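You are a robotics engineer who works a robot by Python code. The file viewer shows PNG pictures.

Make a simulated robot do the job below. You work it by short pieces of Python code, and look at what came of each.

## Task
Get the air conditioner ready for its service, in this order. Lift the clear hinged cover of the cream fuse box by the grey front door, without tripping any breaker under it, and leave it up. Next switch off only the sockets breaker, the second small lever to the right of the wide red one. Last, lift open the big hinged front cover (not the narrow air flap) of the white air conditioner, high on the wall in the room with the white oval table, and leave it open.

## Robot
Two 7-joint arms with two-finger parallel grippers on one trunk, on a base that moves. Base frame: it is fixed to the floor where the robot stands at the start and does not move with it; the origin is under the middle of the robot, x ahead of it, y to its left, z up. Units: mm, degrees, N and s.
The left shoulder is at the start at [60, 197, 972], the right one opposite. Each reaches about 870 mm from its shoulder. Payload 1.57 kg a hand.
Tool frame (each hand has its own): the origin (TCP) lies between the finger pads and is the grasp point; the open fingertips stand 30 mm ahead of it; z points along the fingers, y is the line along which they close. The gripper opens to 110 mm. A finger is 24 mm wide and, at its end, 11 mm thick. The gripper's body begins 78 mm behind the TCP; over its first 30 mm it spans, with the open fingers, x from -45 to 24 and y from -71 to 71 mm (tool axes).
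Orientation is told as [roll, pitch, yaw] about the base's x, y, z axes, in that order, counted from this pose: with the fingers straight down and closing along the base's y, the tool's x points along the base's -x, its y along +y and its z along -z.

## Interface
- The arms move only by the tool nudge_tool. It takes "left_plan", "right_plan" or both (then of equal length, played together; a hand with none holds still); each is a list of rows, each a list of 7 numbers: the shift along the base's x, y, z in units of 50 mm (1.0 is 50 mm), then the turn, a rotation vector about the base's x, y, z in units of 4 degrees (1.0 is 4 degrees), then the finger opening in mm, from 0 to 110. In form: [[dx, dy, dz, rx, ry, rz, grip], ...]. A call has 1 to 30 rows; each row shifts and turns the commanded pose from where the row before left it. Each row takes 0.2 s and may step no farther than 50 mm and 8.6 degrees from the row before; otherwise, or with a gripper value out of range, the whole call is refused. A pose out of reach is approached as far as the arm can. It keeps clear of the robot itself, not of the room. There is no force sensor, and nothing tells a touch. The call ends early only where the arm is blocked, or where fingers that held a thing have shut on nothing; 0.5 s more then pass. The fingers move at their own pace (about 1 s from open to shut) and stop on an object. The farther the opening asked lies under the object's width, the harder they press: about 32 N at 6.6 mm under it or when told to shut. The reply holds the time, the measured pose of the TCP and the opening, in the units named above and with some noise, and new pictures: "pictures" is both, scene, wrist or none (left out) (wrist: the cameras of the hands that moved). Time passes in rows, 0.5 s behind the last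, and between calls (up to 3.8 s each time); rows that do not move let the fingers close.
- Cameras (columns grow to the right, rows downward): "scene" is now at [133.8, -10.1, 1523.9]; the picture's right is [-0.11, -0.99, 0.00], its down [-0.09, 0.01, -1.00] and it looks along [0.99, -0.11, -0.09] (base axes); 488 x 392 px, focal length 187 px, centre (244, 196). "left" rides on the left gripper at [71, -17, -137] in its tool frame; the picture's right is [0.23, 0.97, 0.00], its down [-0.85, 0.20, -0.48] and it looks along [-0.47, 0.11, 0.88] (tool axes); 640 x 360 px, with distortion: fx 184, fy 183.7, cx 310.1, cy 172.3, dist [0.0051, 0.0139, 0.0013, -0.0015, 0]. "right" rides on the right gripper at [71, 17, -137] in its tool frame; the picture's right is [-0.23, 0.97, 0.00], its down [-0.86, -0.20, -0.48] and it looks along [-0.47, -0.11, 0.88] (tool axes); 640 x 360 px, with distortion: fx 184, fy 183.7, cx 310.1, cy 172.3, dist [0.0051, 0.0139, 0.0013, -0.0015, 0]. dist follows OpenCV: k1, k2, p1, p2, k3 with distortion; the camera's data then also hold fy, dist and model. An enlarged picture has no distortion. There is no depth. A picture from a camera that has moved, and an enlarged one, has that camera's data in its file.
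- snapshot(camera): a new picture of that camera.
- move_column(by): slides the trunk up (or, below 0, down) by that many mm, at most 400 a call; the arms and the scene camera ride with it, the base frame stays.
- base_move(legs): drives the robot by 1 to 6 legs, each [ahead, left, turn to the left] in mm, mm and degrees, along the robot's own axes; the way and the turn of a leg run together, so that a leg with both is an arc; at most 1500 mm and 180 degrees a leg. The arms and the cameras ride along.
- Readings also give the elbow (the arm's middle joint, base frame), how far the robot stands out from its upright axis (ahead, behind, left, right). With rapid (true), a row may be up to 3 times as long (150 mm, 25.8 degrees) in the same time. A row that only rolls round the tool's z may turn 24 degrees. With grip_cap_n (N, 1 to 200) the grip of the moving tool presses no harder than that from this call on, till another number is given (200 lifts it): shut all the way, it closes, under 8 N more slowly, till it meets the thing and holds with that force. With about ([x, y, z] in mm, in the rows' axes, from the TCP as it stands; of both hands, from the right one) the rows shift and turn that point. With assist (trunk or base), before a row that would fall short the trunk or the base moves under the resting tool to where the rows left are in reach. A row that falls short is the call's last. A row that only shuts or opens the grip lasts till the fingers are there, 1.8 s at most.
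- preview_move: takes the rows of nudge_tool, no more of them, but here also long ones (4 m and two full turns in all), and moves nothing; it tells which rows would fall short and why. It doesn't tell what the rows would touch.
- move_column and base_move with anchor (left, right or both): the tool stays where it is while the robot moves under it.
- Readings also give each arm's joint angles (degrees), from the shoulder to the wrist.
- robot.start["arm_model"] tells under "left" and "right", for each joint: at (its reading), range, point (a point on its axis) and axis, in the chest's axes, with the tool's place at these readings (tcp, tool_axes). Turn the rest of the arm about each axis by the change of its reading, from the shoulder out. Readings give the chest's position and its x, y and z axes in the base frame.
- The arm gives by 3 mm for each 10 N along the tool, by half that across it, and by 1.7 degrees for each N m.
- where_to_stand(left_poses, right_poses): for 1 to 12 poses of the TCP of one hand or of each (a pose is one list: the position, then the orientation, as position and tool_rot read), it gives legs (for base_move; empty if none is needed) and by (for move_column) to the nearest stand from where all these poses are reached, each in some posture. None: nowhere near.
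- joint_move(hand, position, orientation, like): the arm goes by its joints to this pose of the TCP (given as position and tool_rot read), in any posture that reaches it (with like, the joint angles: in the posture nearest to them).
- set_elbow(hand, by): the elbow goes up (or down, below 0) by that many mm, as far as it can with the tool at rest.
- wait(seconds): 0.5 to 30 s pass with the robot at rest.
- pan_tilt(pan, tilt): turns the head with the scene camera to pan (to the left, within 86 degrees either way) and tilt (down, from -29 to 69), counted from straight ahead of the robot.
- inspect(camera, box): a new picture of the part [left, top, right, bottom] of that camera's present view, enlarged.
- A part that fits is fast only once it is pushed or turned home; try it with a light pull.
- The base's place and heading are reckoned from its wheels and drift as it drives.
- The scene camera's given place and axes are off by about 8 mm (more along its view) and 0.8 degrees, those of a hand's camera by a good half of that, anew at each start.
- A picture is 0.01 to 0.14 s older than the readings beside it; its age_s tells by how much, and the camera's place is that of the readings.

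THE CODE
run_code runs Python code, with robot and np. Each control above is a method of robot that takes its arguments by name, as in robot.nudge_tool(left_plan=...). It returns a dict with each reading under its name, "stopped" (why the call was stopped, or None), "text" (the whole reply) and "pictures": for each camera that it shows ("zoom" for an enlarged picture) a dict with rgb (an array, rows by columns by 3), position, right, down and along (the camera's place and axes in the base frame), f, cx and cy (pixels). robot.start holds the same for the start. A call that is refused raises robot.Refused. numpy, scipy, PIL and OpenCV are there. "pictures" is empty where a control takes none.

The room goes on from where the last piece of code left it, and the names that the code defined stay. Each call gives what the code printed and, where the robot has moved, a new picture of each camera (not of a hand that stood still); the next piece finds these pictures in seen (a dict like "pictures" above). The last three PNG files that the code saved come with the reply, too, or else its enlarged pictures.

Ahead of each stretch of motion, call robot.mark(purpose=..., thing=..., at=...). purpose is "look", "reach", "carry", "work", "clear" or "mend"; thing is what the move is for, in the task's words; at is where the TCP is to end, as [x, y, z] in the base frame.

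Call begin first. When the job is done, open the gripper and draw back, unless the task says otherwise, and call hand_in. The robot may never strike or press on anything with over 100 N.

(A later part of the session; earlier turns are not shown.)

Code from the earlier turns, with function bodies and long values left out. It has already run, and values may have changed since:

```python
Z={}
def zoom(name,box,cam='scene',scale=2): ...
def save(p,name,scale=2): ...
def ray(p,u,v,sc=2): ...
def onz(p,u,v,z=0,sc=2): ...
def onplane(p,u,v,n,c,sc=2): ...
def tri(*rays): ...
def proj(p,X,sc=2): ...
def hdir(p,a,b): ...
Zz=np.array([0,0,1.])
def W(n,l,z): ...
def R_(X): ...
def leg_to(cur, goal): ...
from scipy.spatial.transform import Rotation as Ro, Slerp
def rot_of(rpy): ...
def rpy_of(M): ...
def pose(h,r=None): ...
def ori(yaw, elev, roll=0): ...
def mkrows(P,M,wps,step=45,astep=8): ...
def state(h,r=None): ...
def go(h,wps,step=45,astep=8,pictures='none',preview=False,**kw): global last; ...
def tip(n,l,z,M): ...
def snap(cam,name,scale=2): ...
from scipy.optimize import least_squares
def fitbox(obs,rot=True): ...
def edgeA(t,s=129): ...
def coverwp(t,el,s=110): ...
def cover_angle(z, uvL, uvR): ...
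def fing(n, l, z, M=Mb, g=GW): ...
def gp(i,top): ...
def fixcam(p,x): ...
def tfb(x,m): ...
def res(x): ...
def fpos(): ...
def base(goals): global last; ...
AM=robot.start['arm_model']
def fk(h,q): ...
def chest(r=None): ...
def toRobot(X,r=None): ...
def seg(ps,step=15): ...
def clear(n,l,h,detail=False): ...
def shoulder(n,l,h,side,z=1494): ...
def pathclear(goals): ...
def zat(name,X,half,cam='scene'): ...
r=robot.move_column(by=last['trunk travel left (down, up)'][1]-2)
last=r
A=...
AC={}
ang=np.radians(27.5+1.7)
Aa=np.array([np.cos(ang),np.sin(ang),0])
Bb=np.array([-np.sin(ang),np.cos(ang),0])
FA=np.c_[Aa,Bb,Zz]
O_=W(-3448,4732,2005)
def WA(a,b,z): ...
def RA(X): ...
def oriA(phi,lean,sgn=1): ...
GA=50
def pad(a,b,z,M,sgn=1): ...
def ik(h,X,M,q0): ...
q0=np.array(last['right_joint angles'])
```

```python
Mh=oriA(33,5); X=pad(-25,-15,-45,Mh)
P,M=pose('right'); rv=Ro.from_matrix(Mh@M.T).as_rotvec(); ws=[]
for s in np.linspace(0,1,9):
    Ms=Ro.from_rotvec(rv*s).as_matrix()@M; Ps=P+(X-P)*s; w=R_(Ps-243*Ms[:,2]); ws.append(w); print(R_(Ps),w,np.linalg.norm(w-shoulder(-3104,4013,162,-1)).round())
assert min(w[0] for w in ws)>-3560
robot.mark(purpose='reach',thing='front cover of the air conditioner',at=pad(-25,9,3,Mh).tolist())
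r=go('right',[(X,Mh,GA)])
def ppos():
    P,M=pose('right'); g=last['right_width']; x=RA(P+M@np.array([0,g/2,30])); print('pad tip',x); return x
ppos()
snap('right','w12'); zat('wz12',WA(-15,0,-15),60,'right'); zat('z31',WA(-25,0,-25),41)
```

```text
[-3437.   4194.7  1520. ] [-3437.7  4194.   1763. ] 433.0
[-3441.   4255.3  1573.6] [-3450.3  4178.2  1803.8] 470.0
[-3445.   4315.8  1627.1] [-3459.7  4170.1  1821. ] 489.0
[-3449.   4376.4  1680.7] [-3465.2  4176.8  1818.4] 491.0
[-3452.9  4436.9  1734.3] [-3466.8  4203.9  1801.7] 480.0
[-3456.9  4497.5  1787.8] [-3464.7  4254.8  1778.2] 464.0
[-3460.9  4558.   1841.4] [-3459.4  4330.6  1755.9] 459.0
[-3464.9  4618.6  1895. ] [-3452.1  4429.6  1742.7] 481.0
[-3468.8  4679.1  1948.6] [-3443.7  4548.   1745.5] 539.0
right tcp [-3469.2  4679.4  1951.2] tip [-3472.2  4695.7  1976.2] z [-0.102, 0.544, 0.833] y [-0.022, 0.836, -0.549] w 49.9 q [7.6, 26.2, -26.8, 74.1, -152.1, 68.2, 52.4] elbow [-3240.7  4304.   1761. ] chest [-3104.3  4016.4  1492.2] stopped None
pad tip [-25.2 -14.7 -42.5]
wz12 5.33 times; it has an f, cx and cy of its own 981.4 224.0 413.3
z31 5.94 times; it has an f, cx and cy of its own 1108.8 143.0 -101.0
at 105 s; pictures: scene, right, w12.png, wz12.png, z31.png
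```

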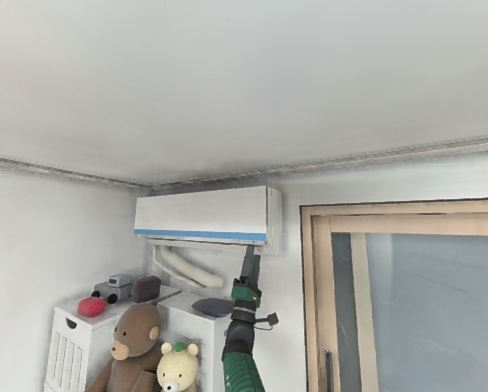

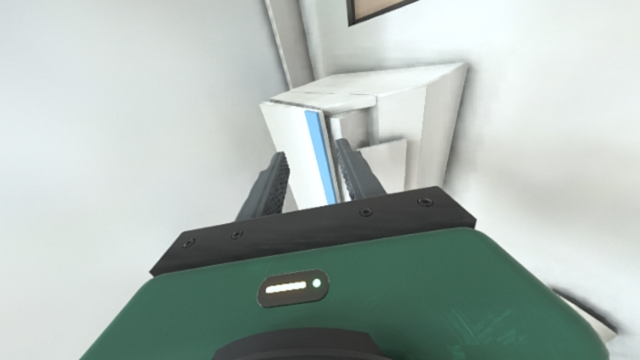

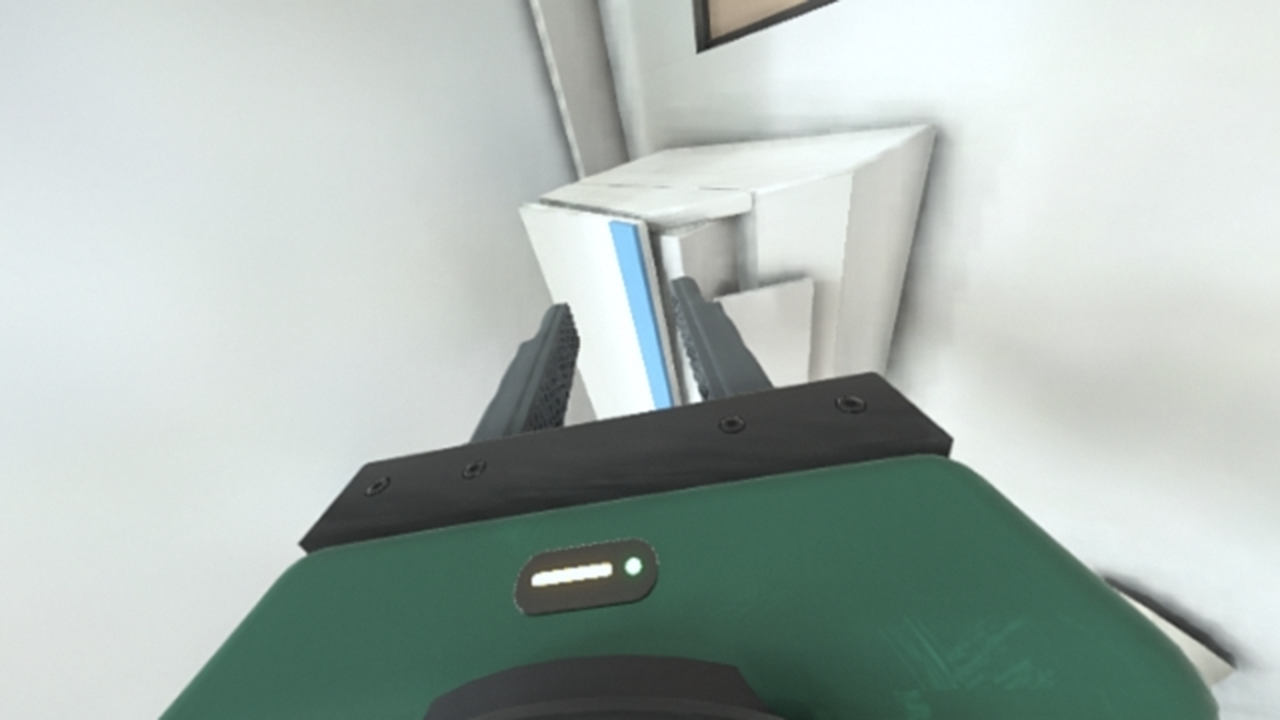

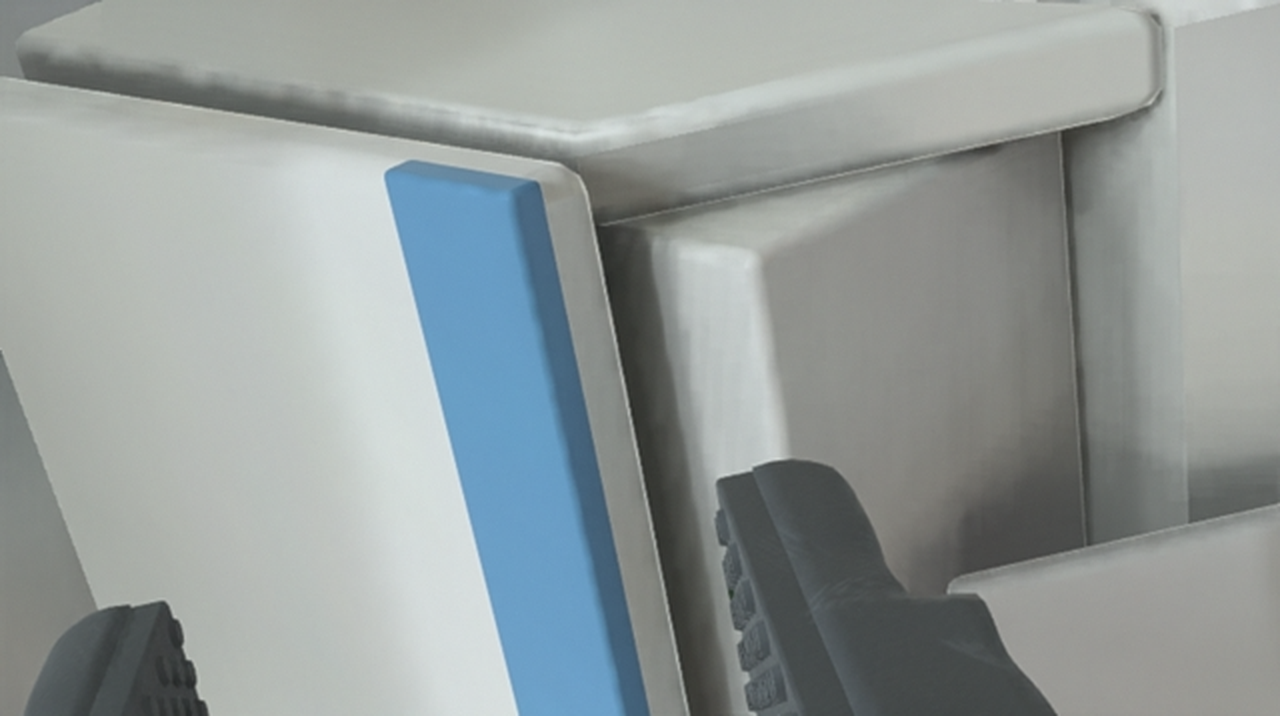

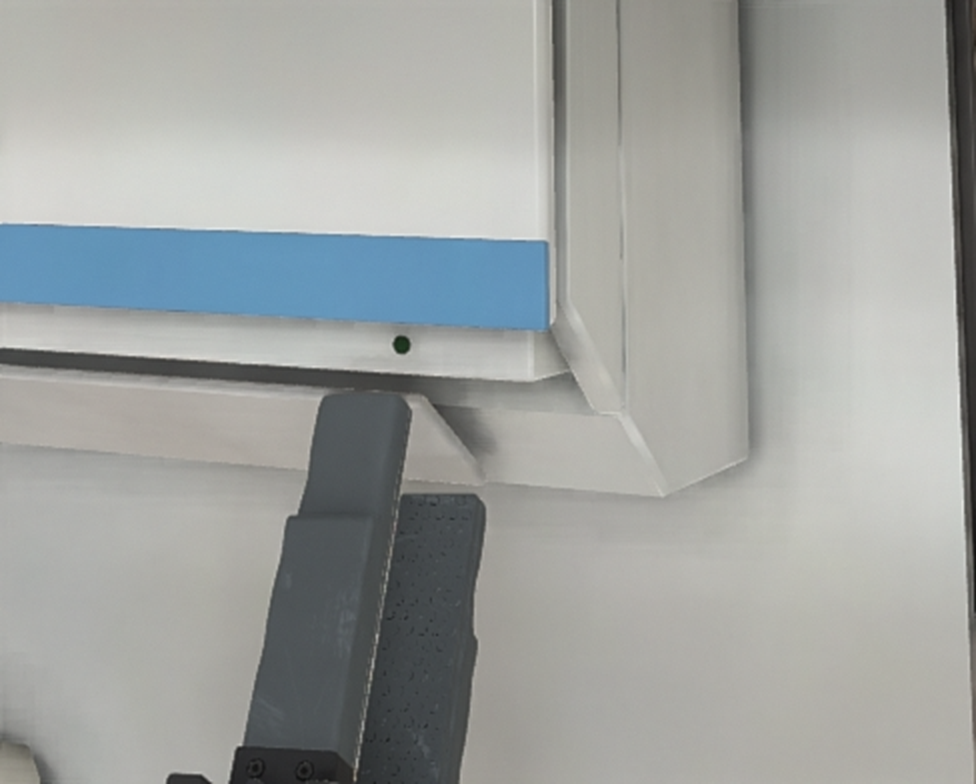

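```python
def aim(p,X,uv):
    o,d=ray(p,*uv); t=(X-o)/np.linalg.norm(X-o); Rm=Ro.from_rotvec(np.cross(d,t)).as_matrix(); q=dict(p)
    for k in('right','down','along'): q[k]=Rm@p[k]
    return q
P,M=pose('right'); c1=P+M@np.array([11.5,25,30]); c2=P+M@np.array([11.5,-25,30])
print(proj(Z['wz12'],c1),proj(Z['wz12'],c2),proj(Z['z31'],c1),proj(Z['z31'],c2))
qw=aim(Z['wz12'],c1,(716,479)); qs=aim(Z['z31'],c1,(478,494)); print(proj(qw,c2),proj(qs,c2))
for k,(a,b) in dict(BR=((514,197),(547,330)),blueT=((386,176),(547,241)),inner=((582,172),(556,326)),strip=((758,255),(533,381)),flap=((950,582),(423,394)),cheekB=((1160,15),(621,412)),cheekF=((585,128),(568,300))).items():
    X,e=tri(ray(qw,*a),ray(qs,*b)); print(k,RA(X),e)
```

```text
[705.  463.2] [164.6 585.1] [510.1 469.3] [449.6 388.2]
[175.9 600. ] [417.7 412.5]
BR [2.  0.8 4.4] [0.4, 0.4]
blueT [ 2.   1.  30.3] [0.7, 0.7]
inner [ 1.3 10.2  4.8] [0.4, 0.4]
strip [ -8.9  17.9 -12.5] [0.0, 0.0]
flap [-52.3  32.4 -20.3] [0.1, 0.1]
cheekB [  2.1  64.7 -26. ] [0.5, 0.5]
cheekF [ 3.1 16.6 12.1] [0.2, 0.2]
at 105 s; pictures: none, as the robot has not moved
```

```python
robot.mark(purpose='reach',thing='front cover of the air conditioner',at=pad(6,14.5,10,Mh).tolist())
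r=go('right',[(pad(6,8,-7,Mh),Mh,GA)],step=14); ppos()
zoom('wz13',[290,105,380,156],cam='right'); zat('z32',WA(-5,0,-5),25)
P,M=pose('right'); c1=P+M@np.array([11.5,25,30]); print(proj(Z['wz13'],c1),proj(Z['z32'],c1))
```

```text
right tcp [-3438.2  4703.8  1986. ] tip [-3441.4  4719.9  2011.1] z [-0.106, 0.539, 0.835] y [-0.026, 0.838, -0.545] w 49.9 q [12.2, 25.9, -28.4, 68.5, -154.1, 61.1, 56.3] elbow [-3233.7  4317.2  1760.9] chest [-3103.7  4016.6  1492.2] stopped None
pad tip [ 6.2  8.7 -7.5]
wz13 7.01 times; it has an f, cx and cy of its own 1290.2 145.1 472.9
z32 9.76 times; it has an f, cx and cy of its own 1822.1 29.3 -243.2
[621.2 498.1] [633.4 411.9]
at 107 s; pictures: scene, right, wz13.png, z32.png
```

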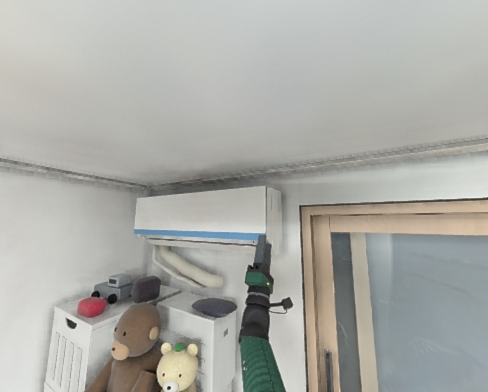

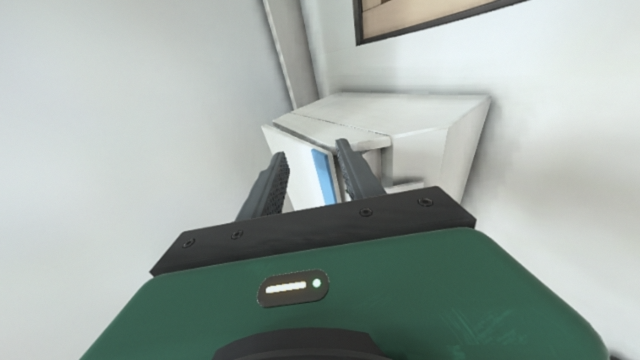

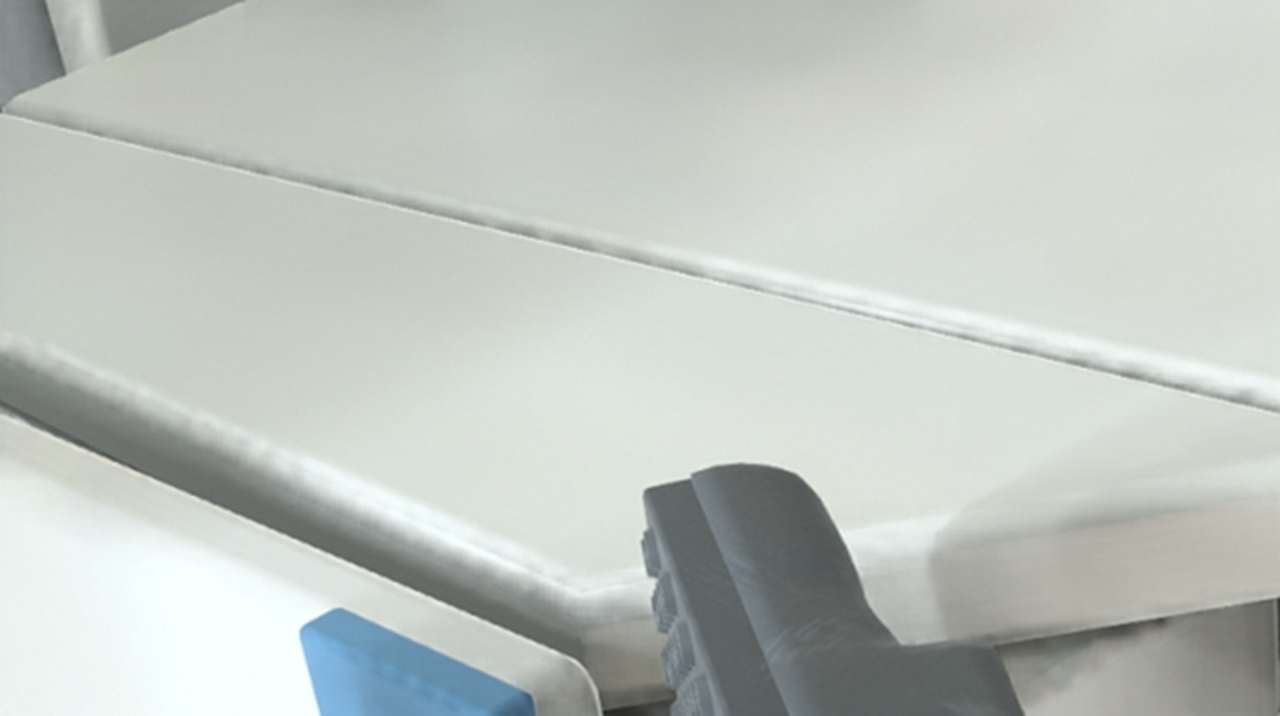

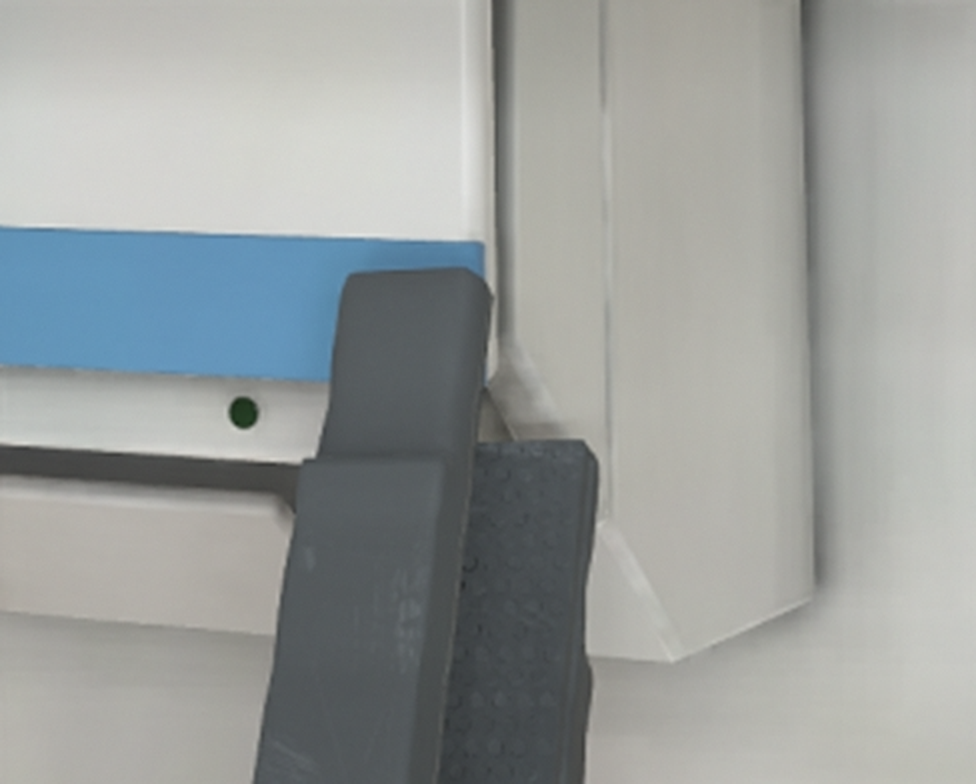

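```python
qw=aim(Z['wz13'],c1,(642,491)); qs=aim(Z['z32'],c1,(584,440))
for k,(a,b) in dict(blueT=((301,631),(481,242)),inner=((583,662),(497,377))).items():
    X,e=tri(ray(qw,*a),ray(qs,*b)); print(k,RA(X),e)
r=go('right',[(pad(4.8,13.5,10,Mh),Mh,GA)],step=6); ppos()
zoom('wz14',[295,125,385,176],cam='right'); zat('z33',WA(-5,0,-5),25)
```

```text
blueT [ 1.5  0.1 28.2] [0.5, 0.5]
inner [1.2 9.1 3.7] [0.0, 0.0]
right tcp [-3439.7  4709.4  2001.6] tip [-3442.9  4725.7  2026.5] z [-0.107, 0.545, 0.831] y [-0.023, 0.835, -0.55] w 49.9 q [13.2, 27.0, -28.4, 63.7, -153.0, 57.2, 55.1] elbow [-3231.2  4320.8  1753.8] chest [-3104.   4016.9  1492.7] stopped None
pad tip [ 4.9 14.4  7.8]
wz14 7.01 times; it has an f, cx and cy of its own 1290.2 110.0 332.3
z33 9.76 times; it has an f, cx and cy of its own 1822.1 29.3 -243.2
at 108 s; pictures: scene, right, wz14.png, z33.png
```

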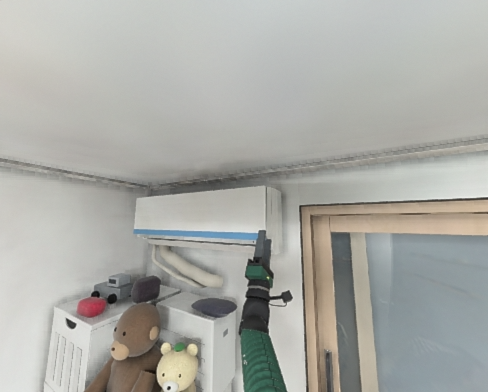

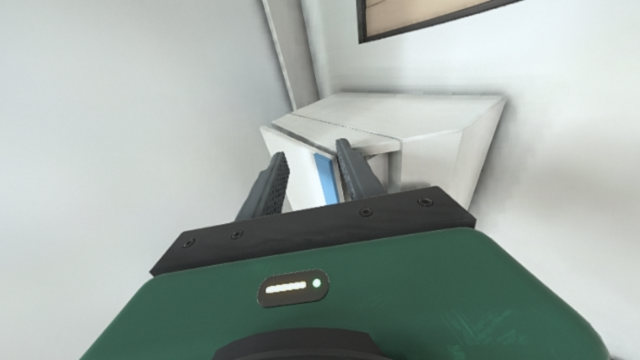

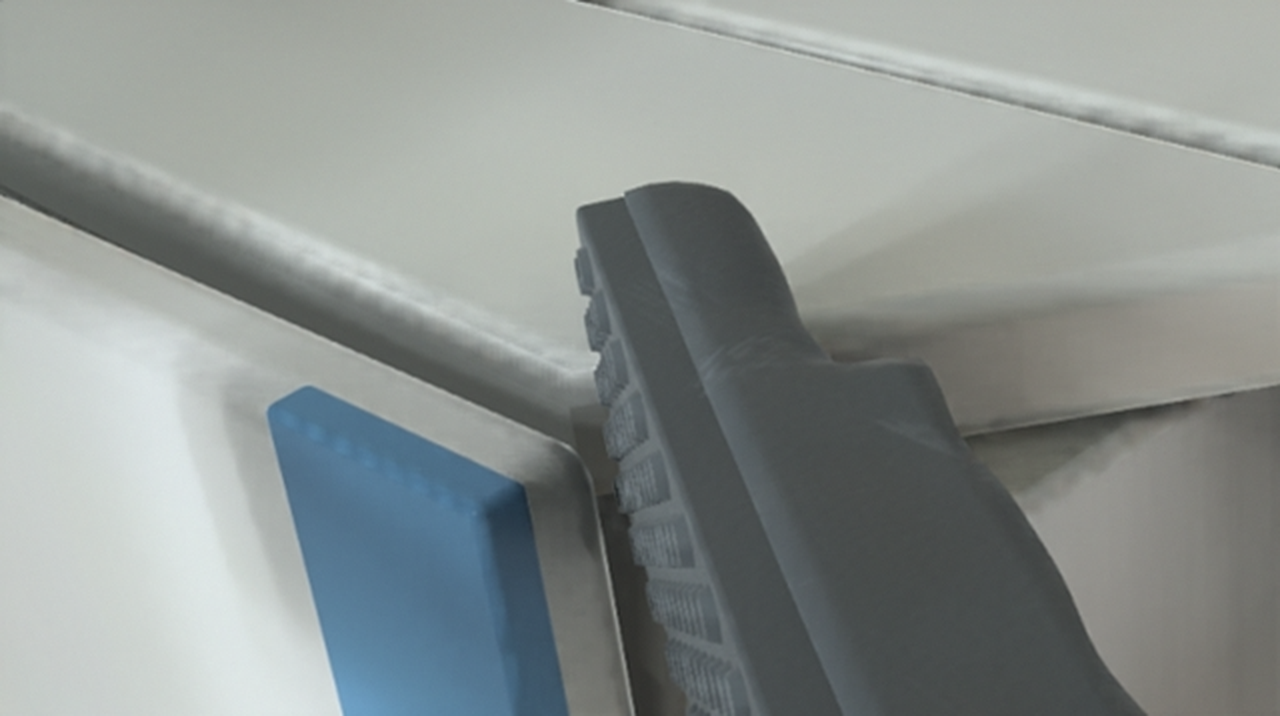

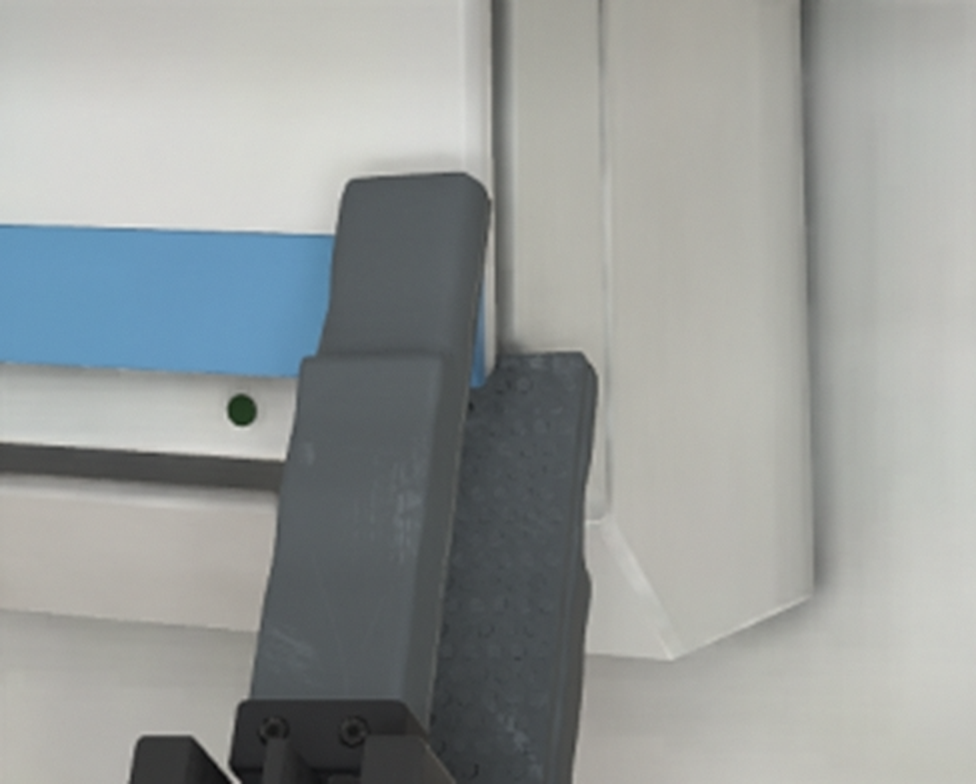

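```python
wps=[(pad(4.8,8,10,Mh),Mh,GA,4),(pad(4,-5,12.5,Mh),Mh,GA,5),(pad(2,-22,16.5,Mh),Mh,GA,7)]
robot.mark(purpose='work',thing='front cover of the air conditioner',at=wps[-1][0].tolist())
r=go('right',wps); ppos()
zoom('wz15',[250,95,410,185],cam='right'); zoom('z34',[225,175,315,260])
```

```text
right tcp [-3440.1  4673.4  2009.9] tip [-3443.2  4689.6  2035. ] z [-0.101, 0.539, 0.837] y [-0.024, 0.839, -0.543] w 50.7 q [8.0, 21.6, -28.1, 70.1, -153.3, 60.5, 50.7] elbow [-3220.9  4295.1  1770.5] chest [-3102.7  4017.7  1492.1] stopped None
pad tip [  3.6 -21.3  16.2]
wz15 3.97 times; it has an f, cx and cy of its own 731.3 240.6 307.7
z34 4.61 times; it has an f, cx and cy of its own 861.0 124.1 96.8
at 110 s; pictures: scene, right, wz15.png, z34.png
```

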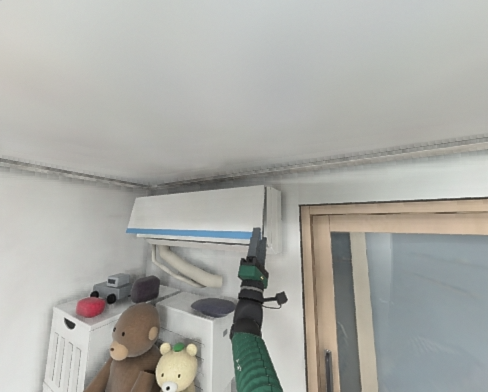

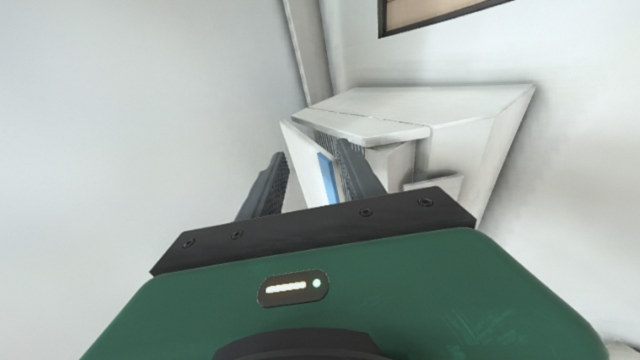

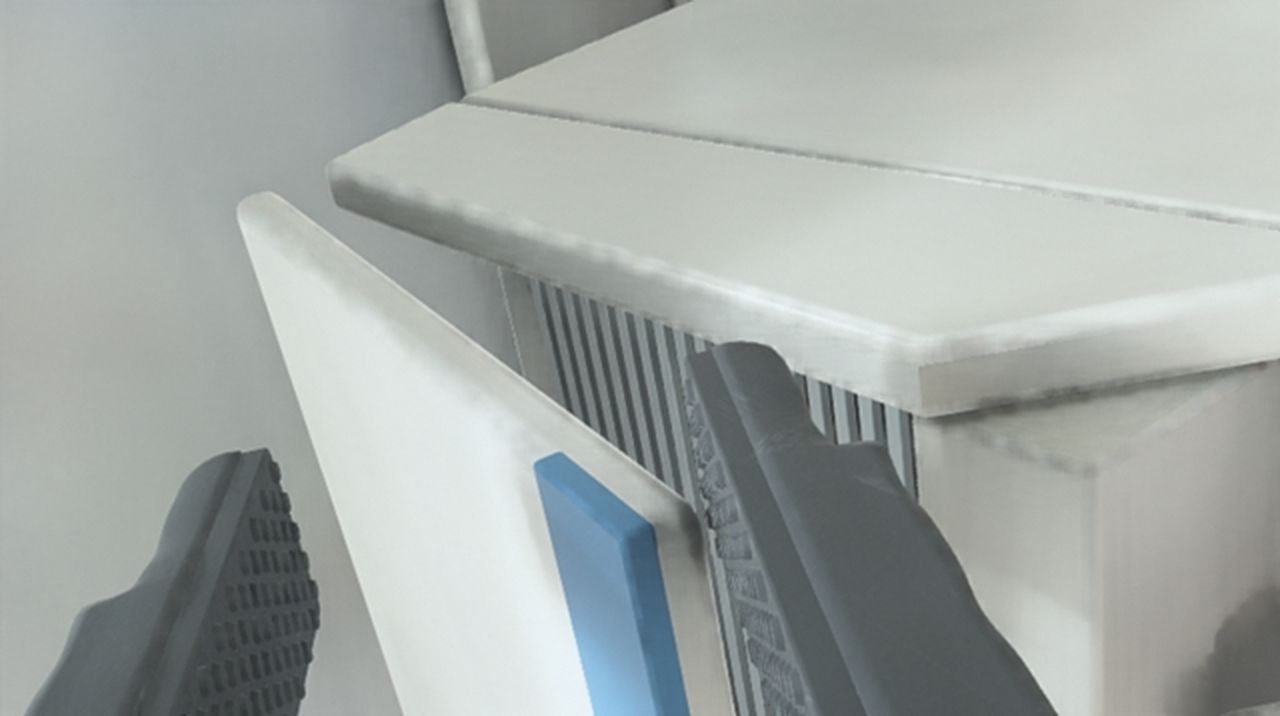

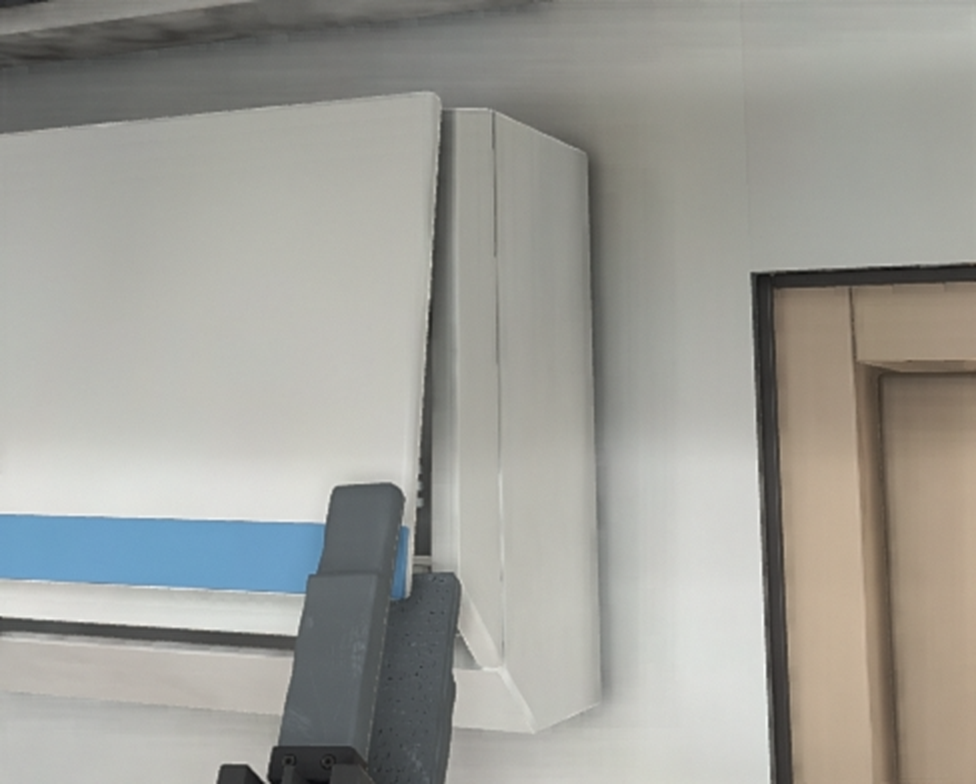

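```python
HB,HZ=10,197
def acwp(t,a,rad,lean=5,phi=33):
    M=oriA(phi,lean); return (pad(a,HB-rad*np.sin(np.radians(t)),HZ-rad*np.cos(np.radians(t)),M),M,GA)
wps=[acwp(14,-3,180),acwp(18,-9,177),acwp(23,-14,174)]+[acwp(t,-16,172) for t in (28,33,38,43,48,52,55)]
go('right',wps+[acwp(t,-16,172,5+(t-55)/4) for t in range(60,96,5)],preview=True)
robot.mark(purpose='work',thing='front cover of the air conditioner',at=wps[-1][0].tolist())
r=go('right',wps); ppos(); print(R_(wps[-1][0]))
zoom('wz16',[240,70,440,183],cam='right'); zoom('z35',[200,170,310,260])
```

```text
18 every row is in reach
right tcp [-3457.2  4564.6  2092. ] tip [-3460.1  4580.8  2117.1] z [-0.097, 0.54, 0.836] y [-0.028, 0.838, -0.545] w 50.7 q [-4.4, 12.7, -24.3, 65.8, -147.4, 55.4, 28.0] elbow [-3191.8  4255.7  1789.2] chest [-3103.3  4018.4  1493.2] stopped None
pad tip [ -16.7 -129.5   98.3]
[-3456.4  4563.5  2091.9]
wz16 3.17 times; it has an f, cx and cy of its own 583.1 225.4 324.4
z35 4.36 times; it has an f, cx and cy of its own 813.1 196.1 113.2
at 112 s; pictures: scene, right, wz16.png, z35.png
```

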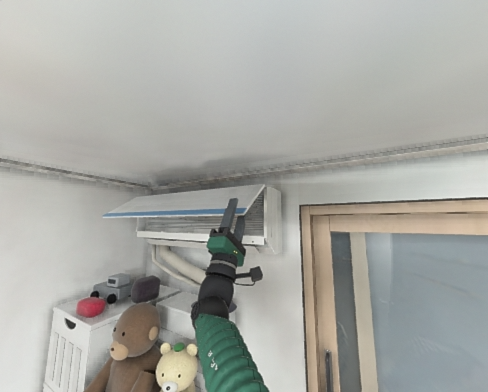

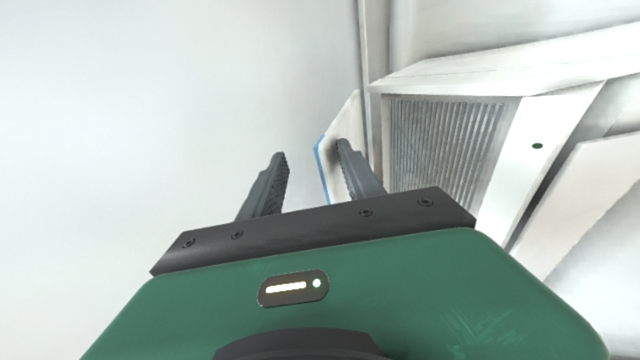

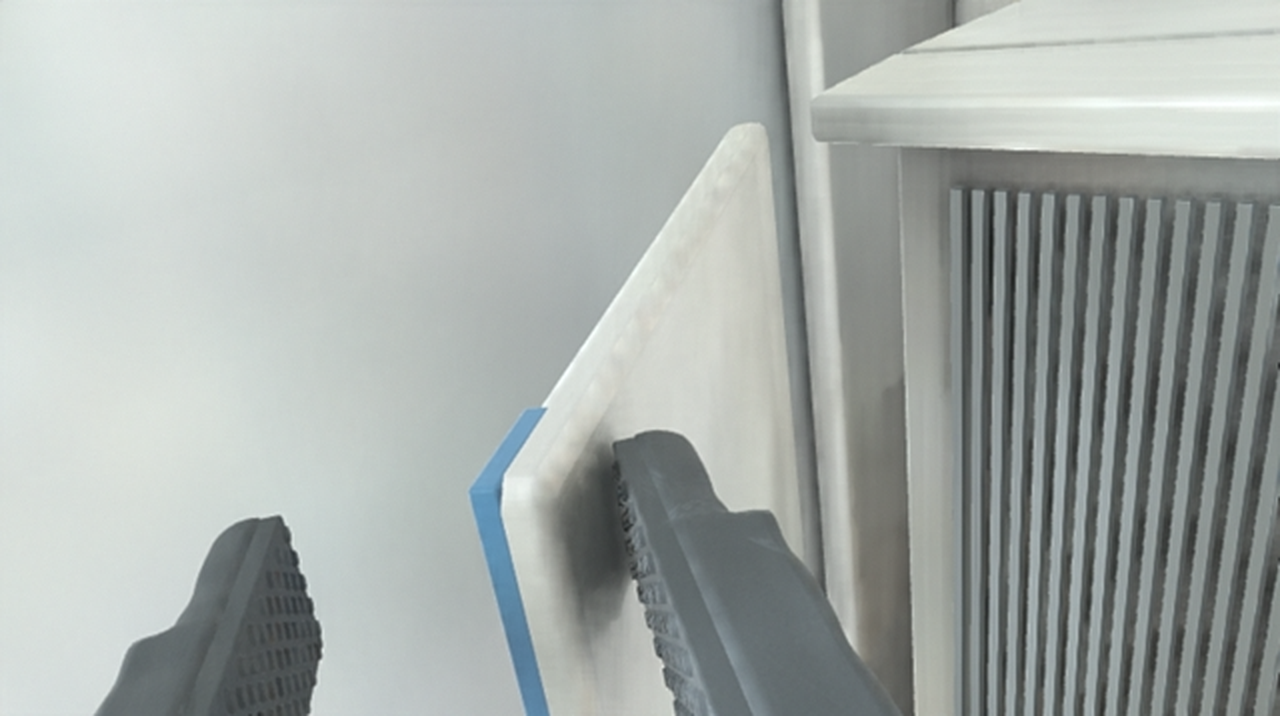

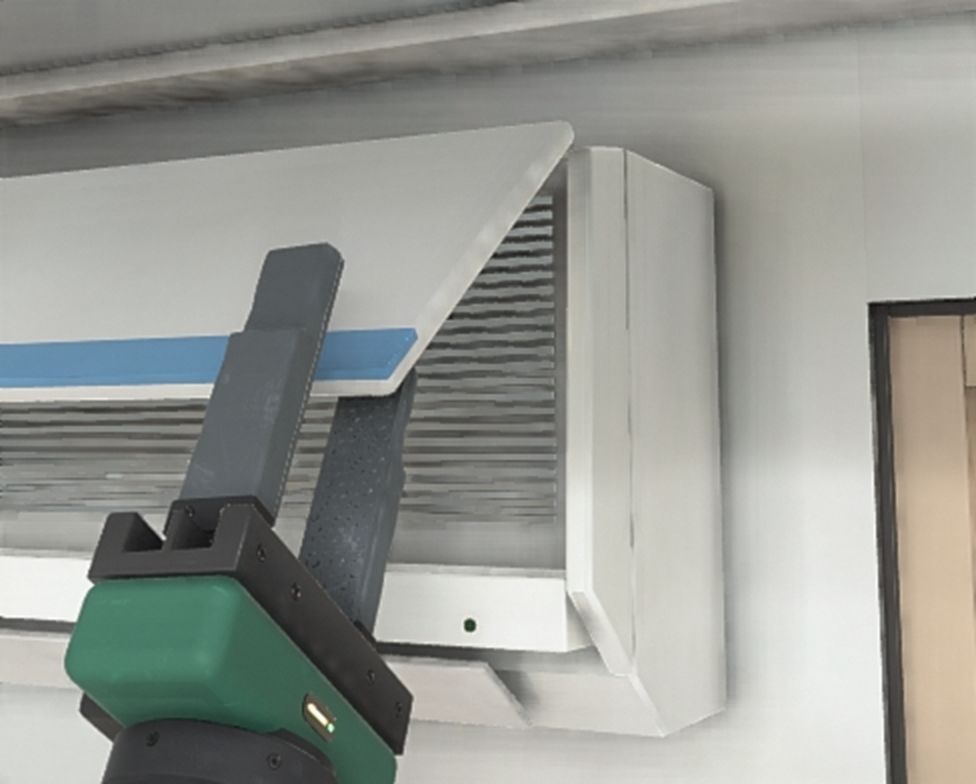

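```python
def band():
    p=robot.inspect(camera='scene',box=[130,160,210,224])['pictures']['zoom']; im=p['rgb'].astype(int)
    col=im[:,236:252].mean(1); m=np.where((col[:,2]-col[:,0])>35)[0]
    if not len(m): return None
    q=dict(p); q['position']=p['position']+W(2.3,11.7,6)*1.0
    o,d=ray(q,244,m.max()+1,1); o=RA(o); d=FA.T@d
    ts=np.radians(np.arange(30,110,.1)); b=HB-192.5*np.sin(ts)-6*np.cos(ts); z=HZ-192.5*np.cos(ts)+6*np.sin(ts)
    e=np.abs(o[2]+(b-o[1])/d[1]*d[2]-z); return round(float(np.degrees(ts[e.argmin()])),1)
prev=band(); off=prev-55; print(prev)
robot.mark(purpose='work',thing='front cover of the air conditioner',at=acwp(80,-16,172,9)[0].tolist())
for t in np.arange(58,86,3.):
    w=acwp(t,-16,172,5+(t-55)/6); r=go('right',[w],step=14)
    x=ppos(); ta=np.degrees(np.arctan2(HB-x[1],HZ-x[2])); bnd=band(); print('cmd',t,'tip',round(ta,1),'band',bnd)
    if r['stopped'] or t-ta>0.9 or bnd is None or abs(bnd-prev-3)>1.3: break
    prev=bnd
zoom('wz17',[240,70,440,183],cam='right'); zoom('z36',[190,160,310,260])
```

```text
55.2
right tcp [-3457.8  4560.   2097.5] tip [-3461.3  4576.2  2122.5] z [-0.116, 0.541, 0.833] y [-0.028, 0.837, -0.547] w 50.7 q [-4.9, 11.4, -24.1, 65.8, -147.8, 53.8, 27.1] elbow [-3185.5  4251.5  1795.2] chest [-3104.6  4018.7  1492.7] stopped None
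pad tip [ -18.  -134.1  103.6]
cmd 58.0 tip 57.1 band 58.3
wz17 3.17 times; it has an f, cx and cy of its own 583.1 225.4 324.4
z36 3.92 times; it has an f, cx and cy of its own 731.8 220.5 141.1
at 113 s; pictures: scene, right, wz17.png, z36.png
```

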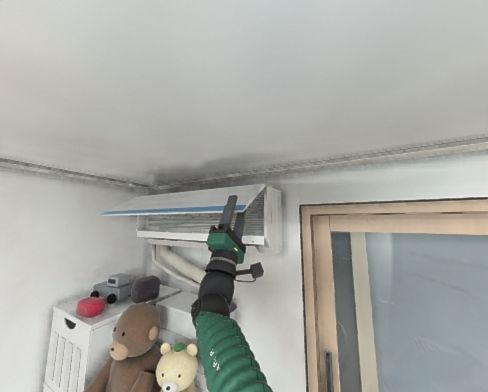

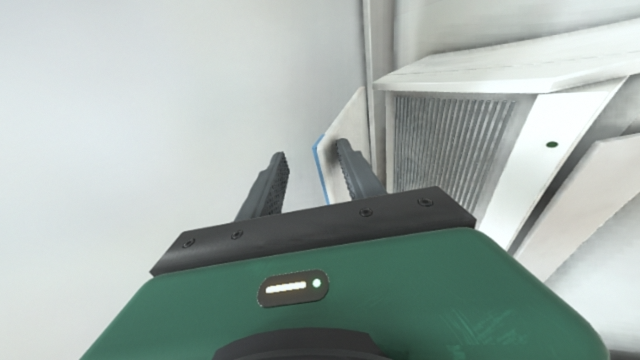

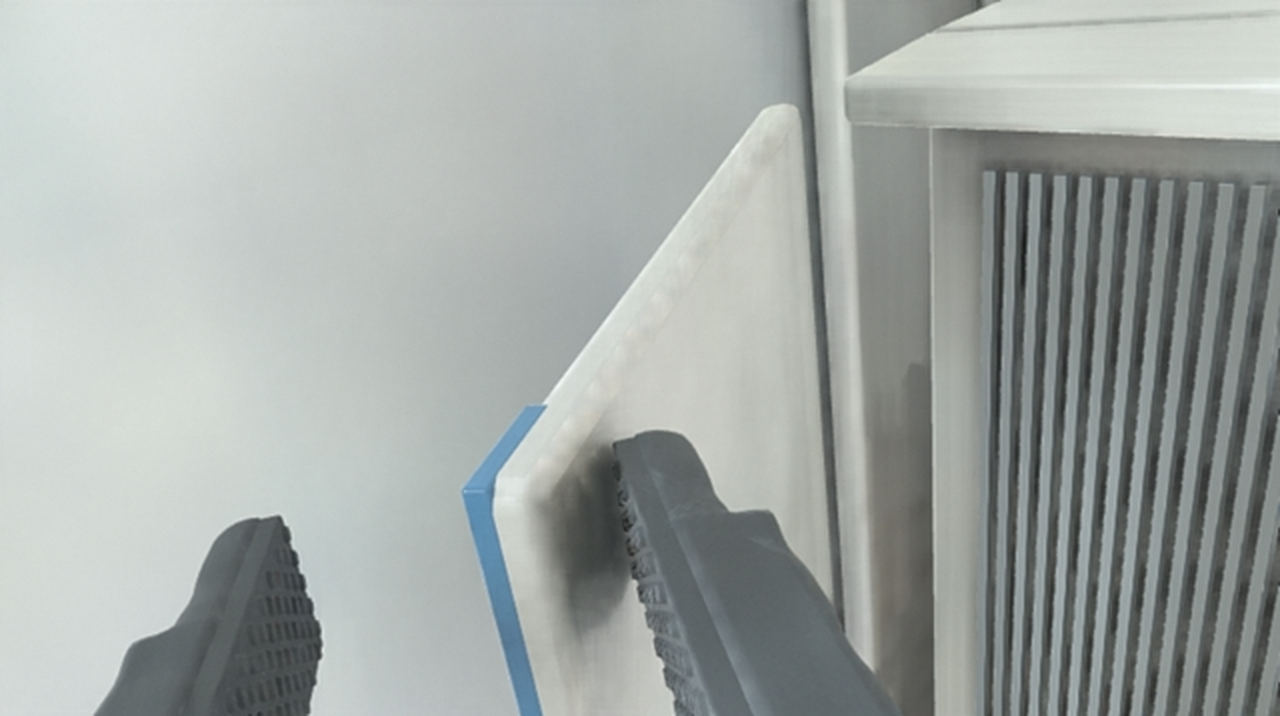

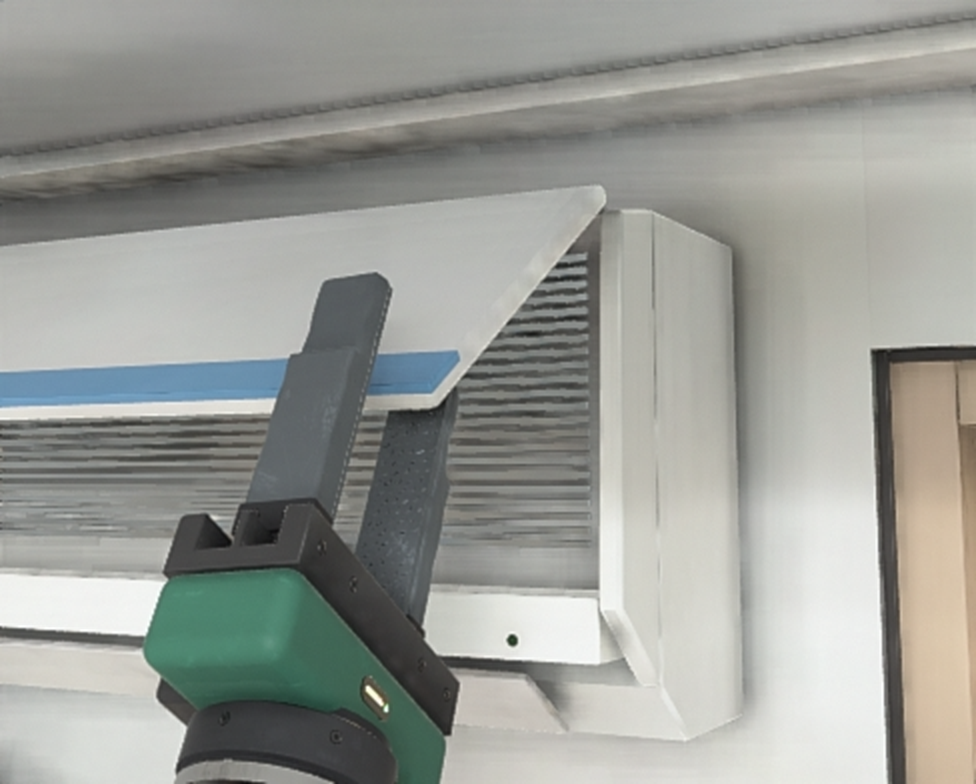

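```python
prev=bnd; pw_=acwp(58,-16,172,5.5)
for t in np.arange(61,86,3.):
    w=acwp(t,-16,172,5+(t-55)/6)
    r=robot.nudge_tool(right_plan=mkrows(pw_[0],pw_[1],[w],14),pictures='none'); last=r; pw_=w
    x=ppos(); ta=np.degrees(np.arctan2(HB-x[1],HZ-x[2])); bnd=band(); print('cmd',t,'tip',round(ta,1),'band',bnd,r['stopped'])
    if r['stopped'] or t-ta>1.7 or bnd is None or abs(bnd-prev-3)>1.1: break
    prev=bnd
zoom('wz17',[240,70,440,183],cam='right'); zoom('z36',[190,150,310,250])
```

```text
pad tip [ -17.5 -139.7  113. ]
cmd 61.0 tip 60.7 band 61.4 None
pad tip [ -17.7 -145.1  120.9]
cmd 64.0 tip 63.8 band 64.5 None
pad tip [ -17.9 -146.6  128.1]
cmd 67.0 tip 66.2 band 67.6 None
pad tip [ -17.4 -150.7  135.1]
cmd 70.0 tip 68.9 band 70.6 None
pad tip [ -18. -151.  136.]
cmd 73.0 tip 69.3 band 70.6 None
wz17 3.17 times; it has an f, cx and cy of its own 583.1 225.4 324.4
z36 3.92 times; it has an f, cx and cy of its own 731.8 220.5 180.3
at 116 s; pictures: scene, right, wz17.png, z36.png
```

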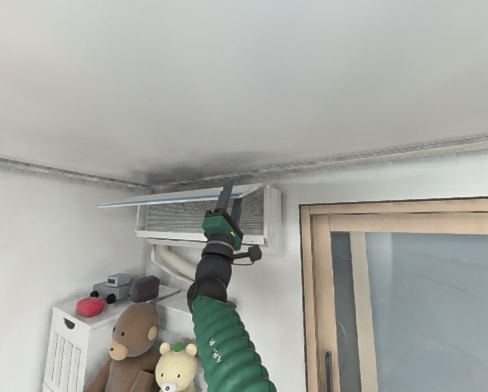

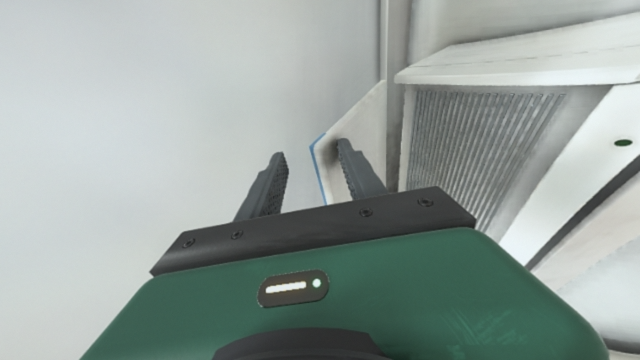

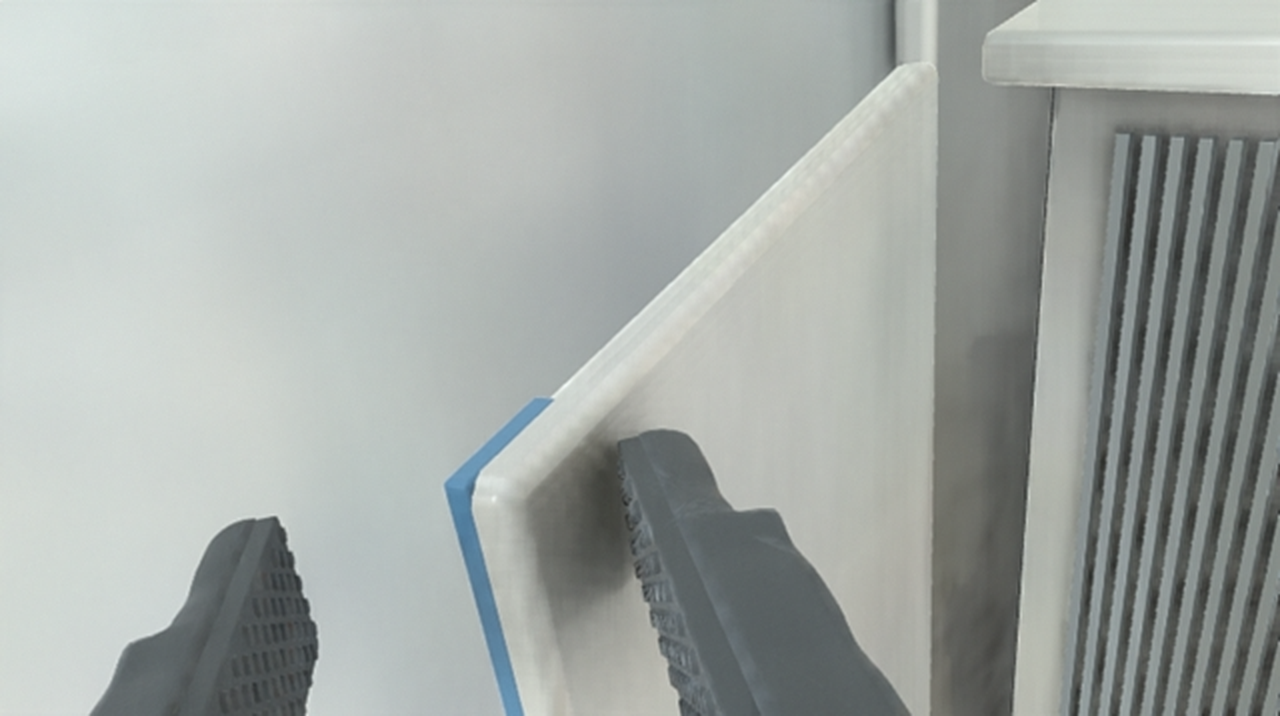

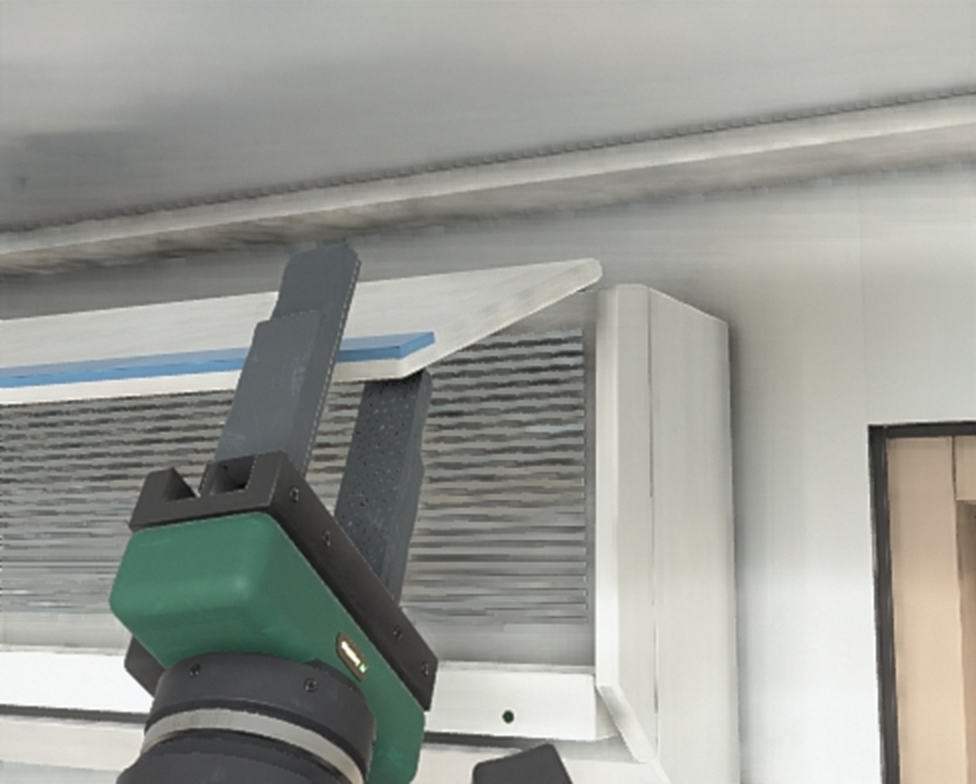

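```python
w=acwp(61,-16,172,8)
robot.mark(purpose='clear',thing='front cover of the air conditioner',at=w[0].tolist())
r=robot.nudge_tool(right_plan=mkrows(pw_[0],pw_[1],[w],13),pictures='none'); last=r; ppos(); print(band())
zoom('z37',[190,150,310,250])
```

```text
pad tip [ -17.2 -146.   117.5]
70.6
z37 3.92 times; it has an f, cx and cy of its own 731.8 220.5 180.3
at 118 s; pictures: scene, right, left, z37.png
```

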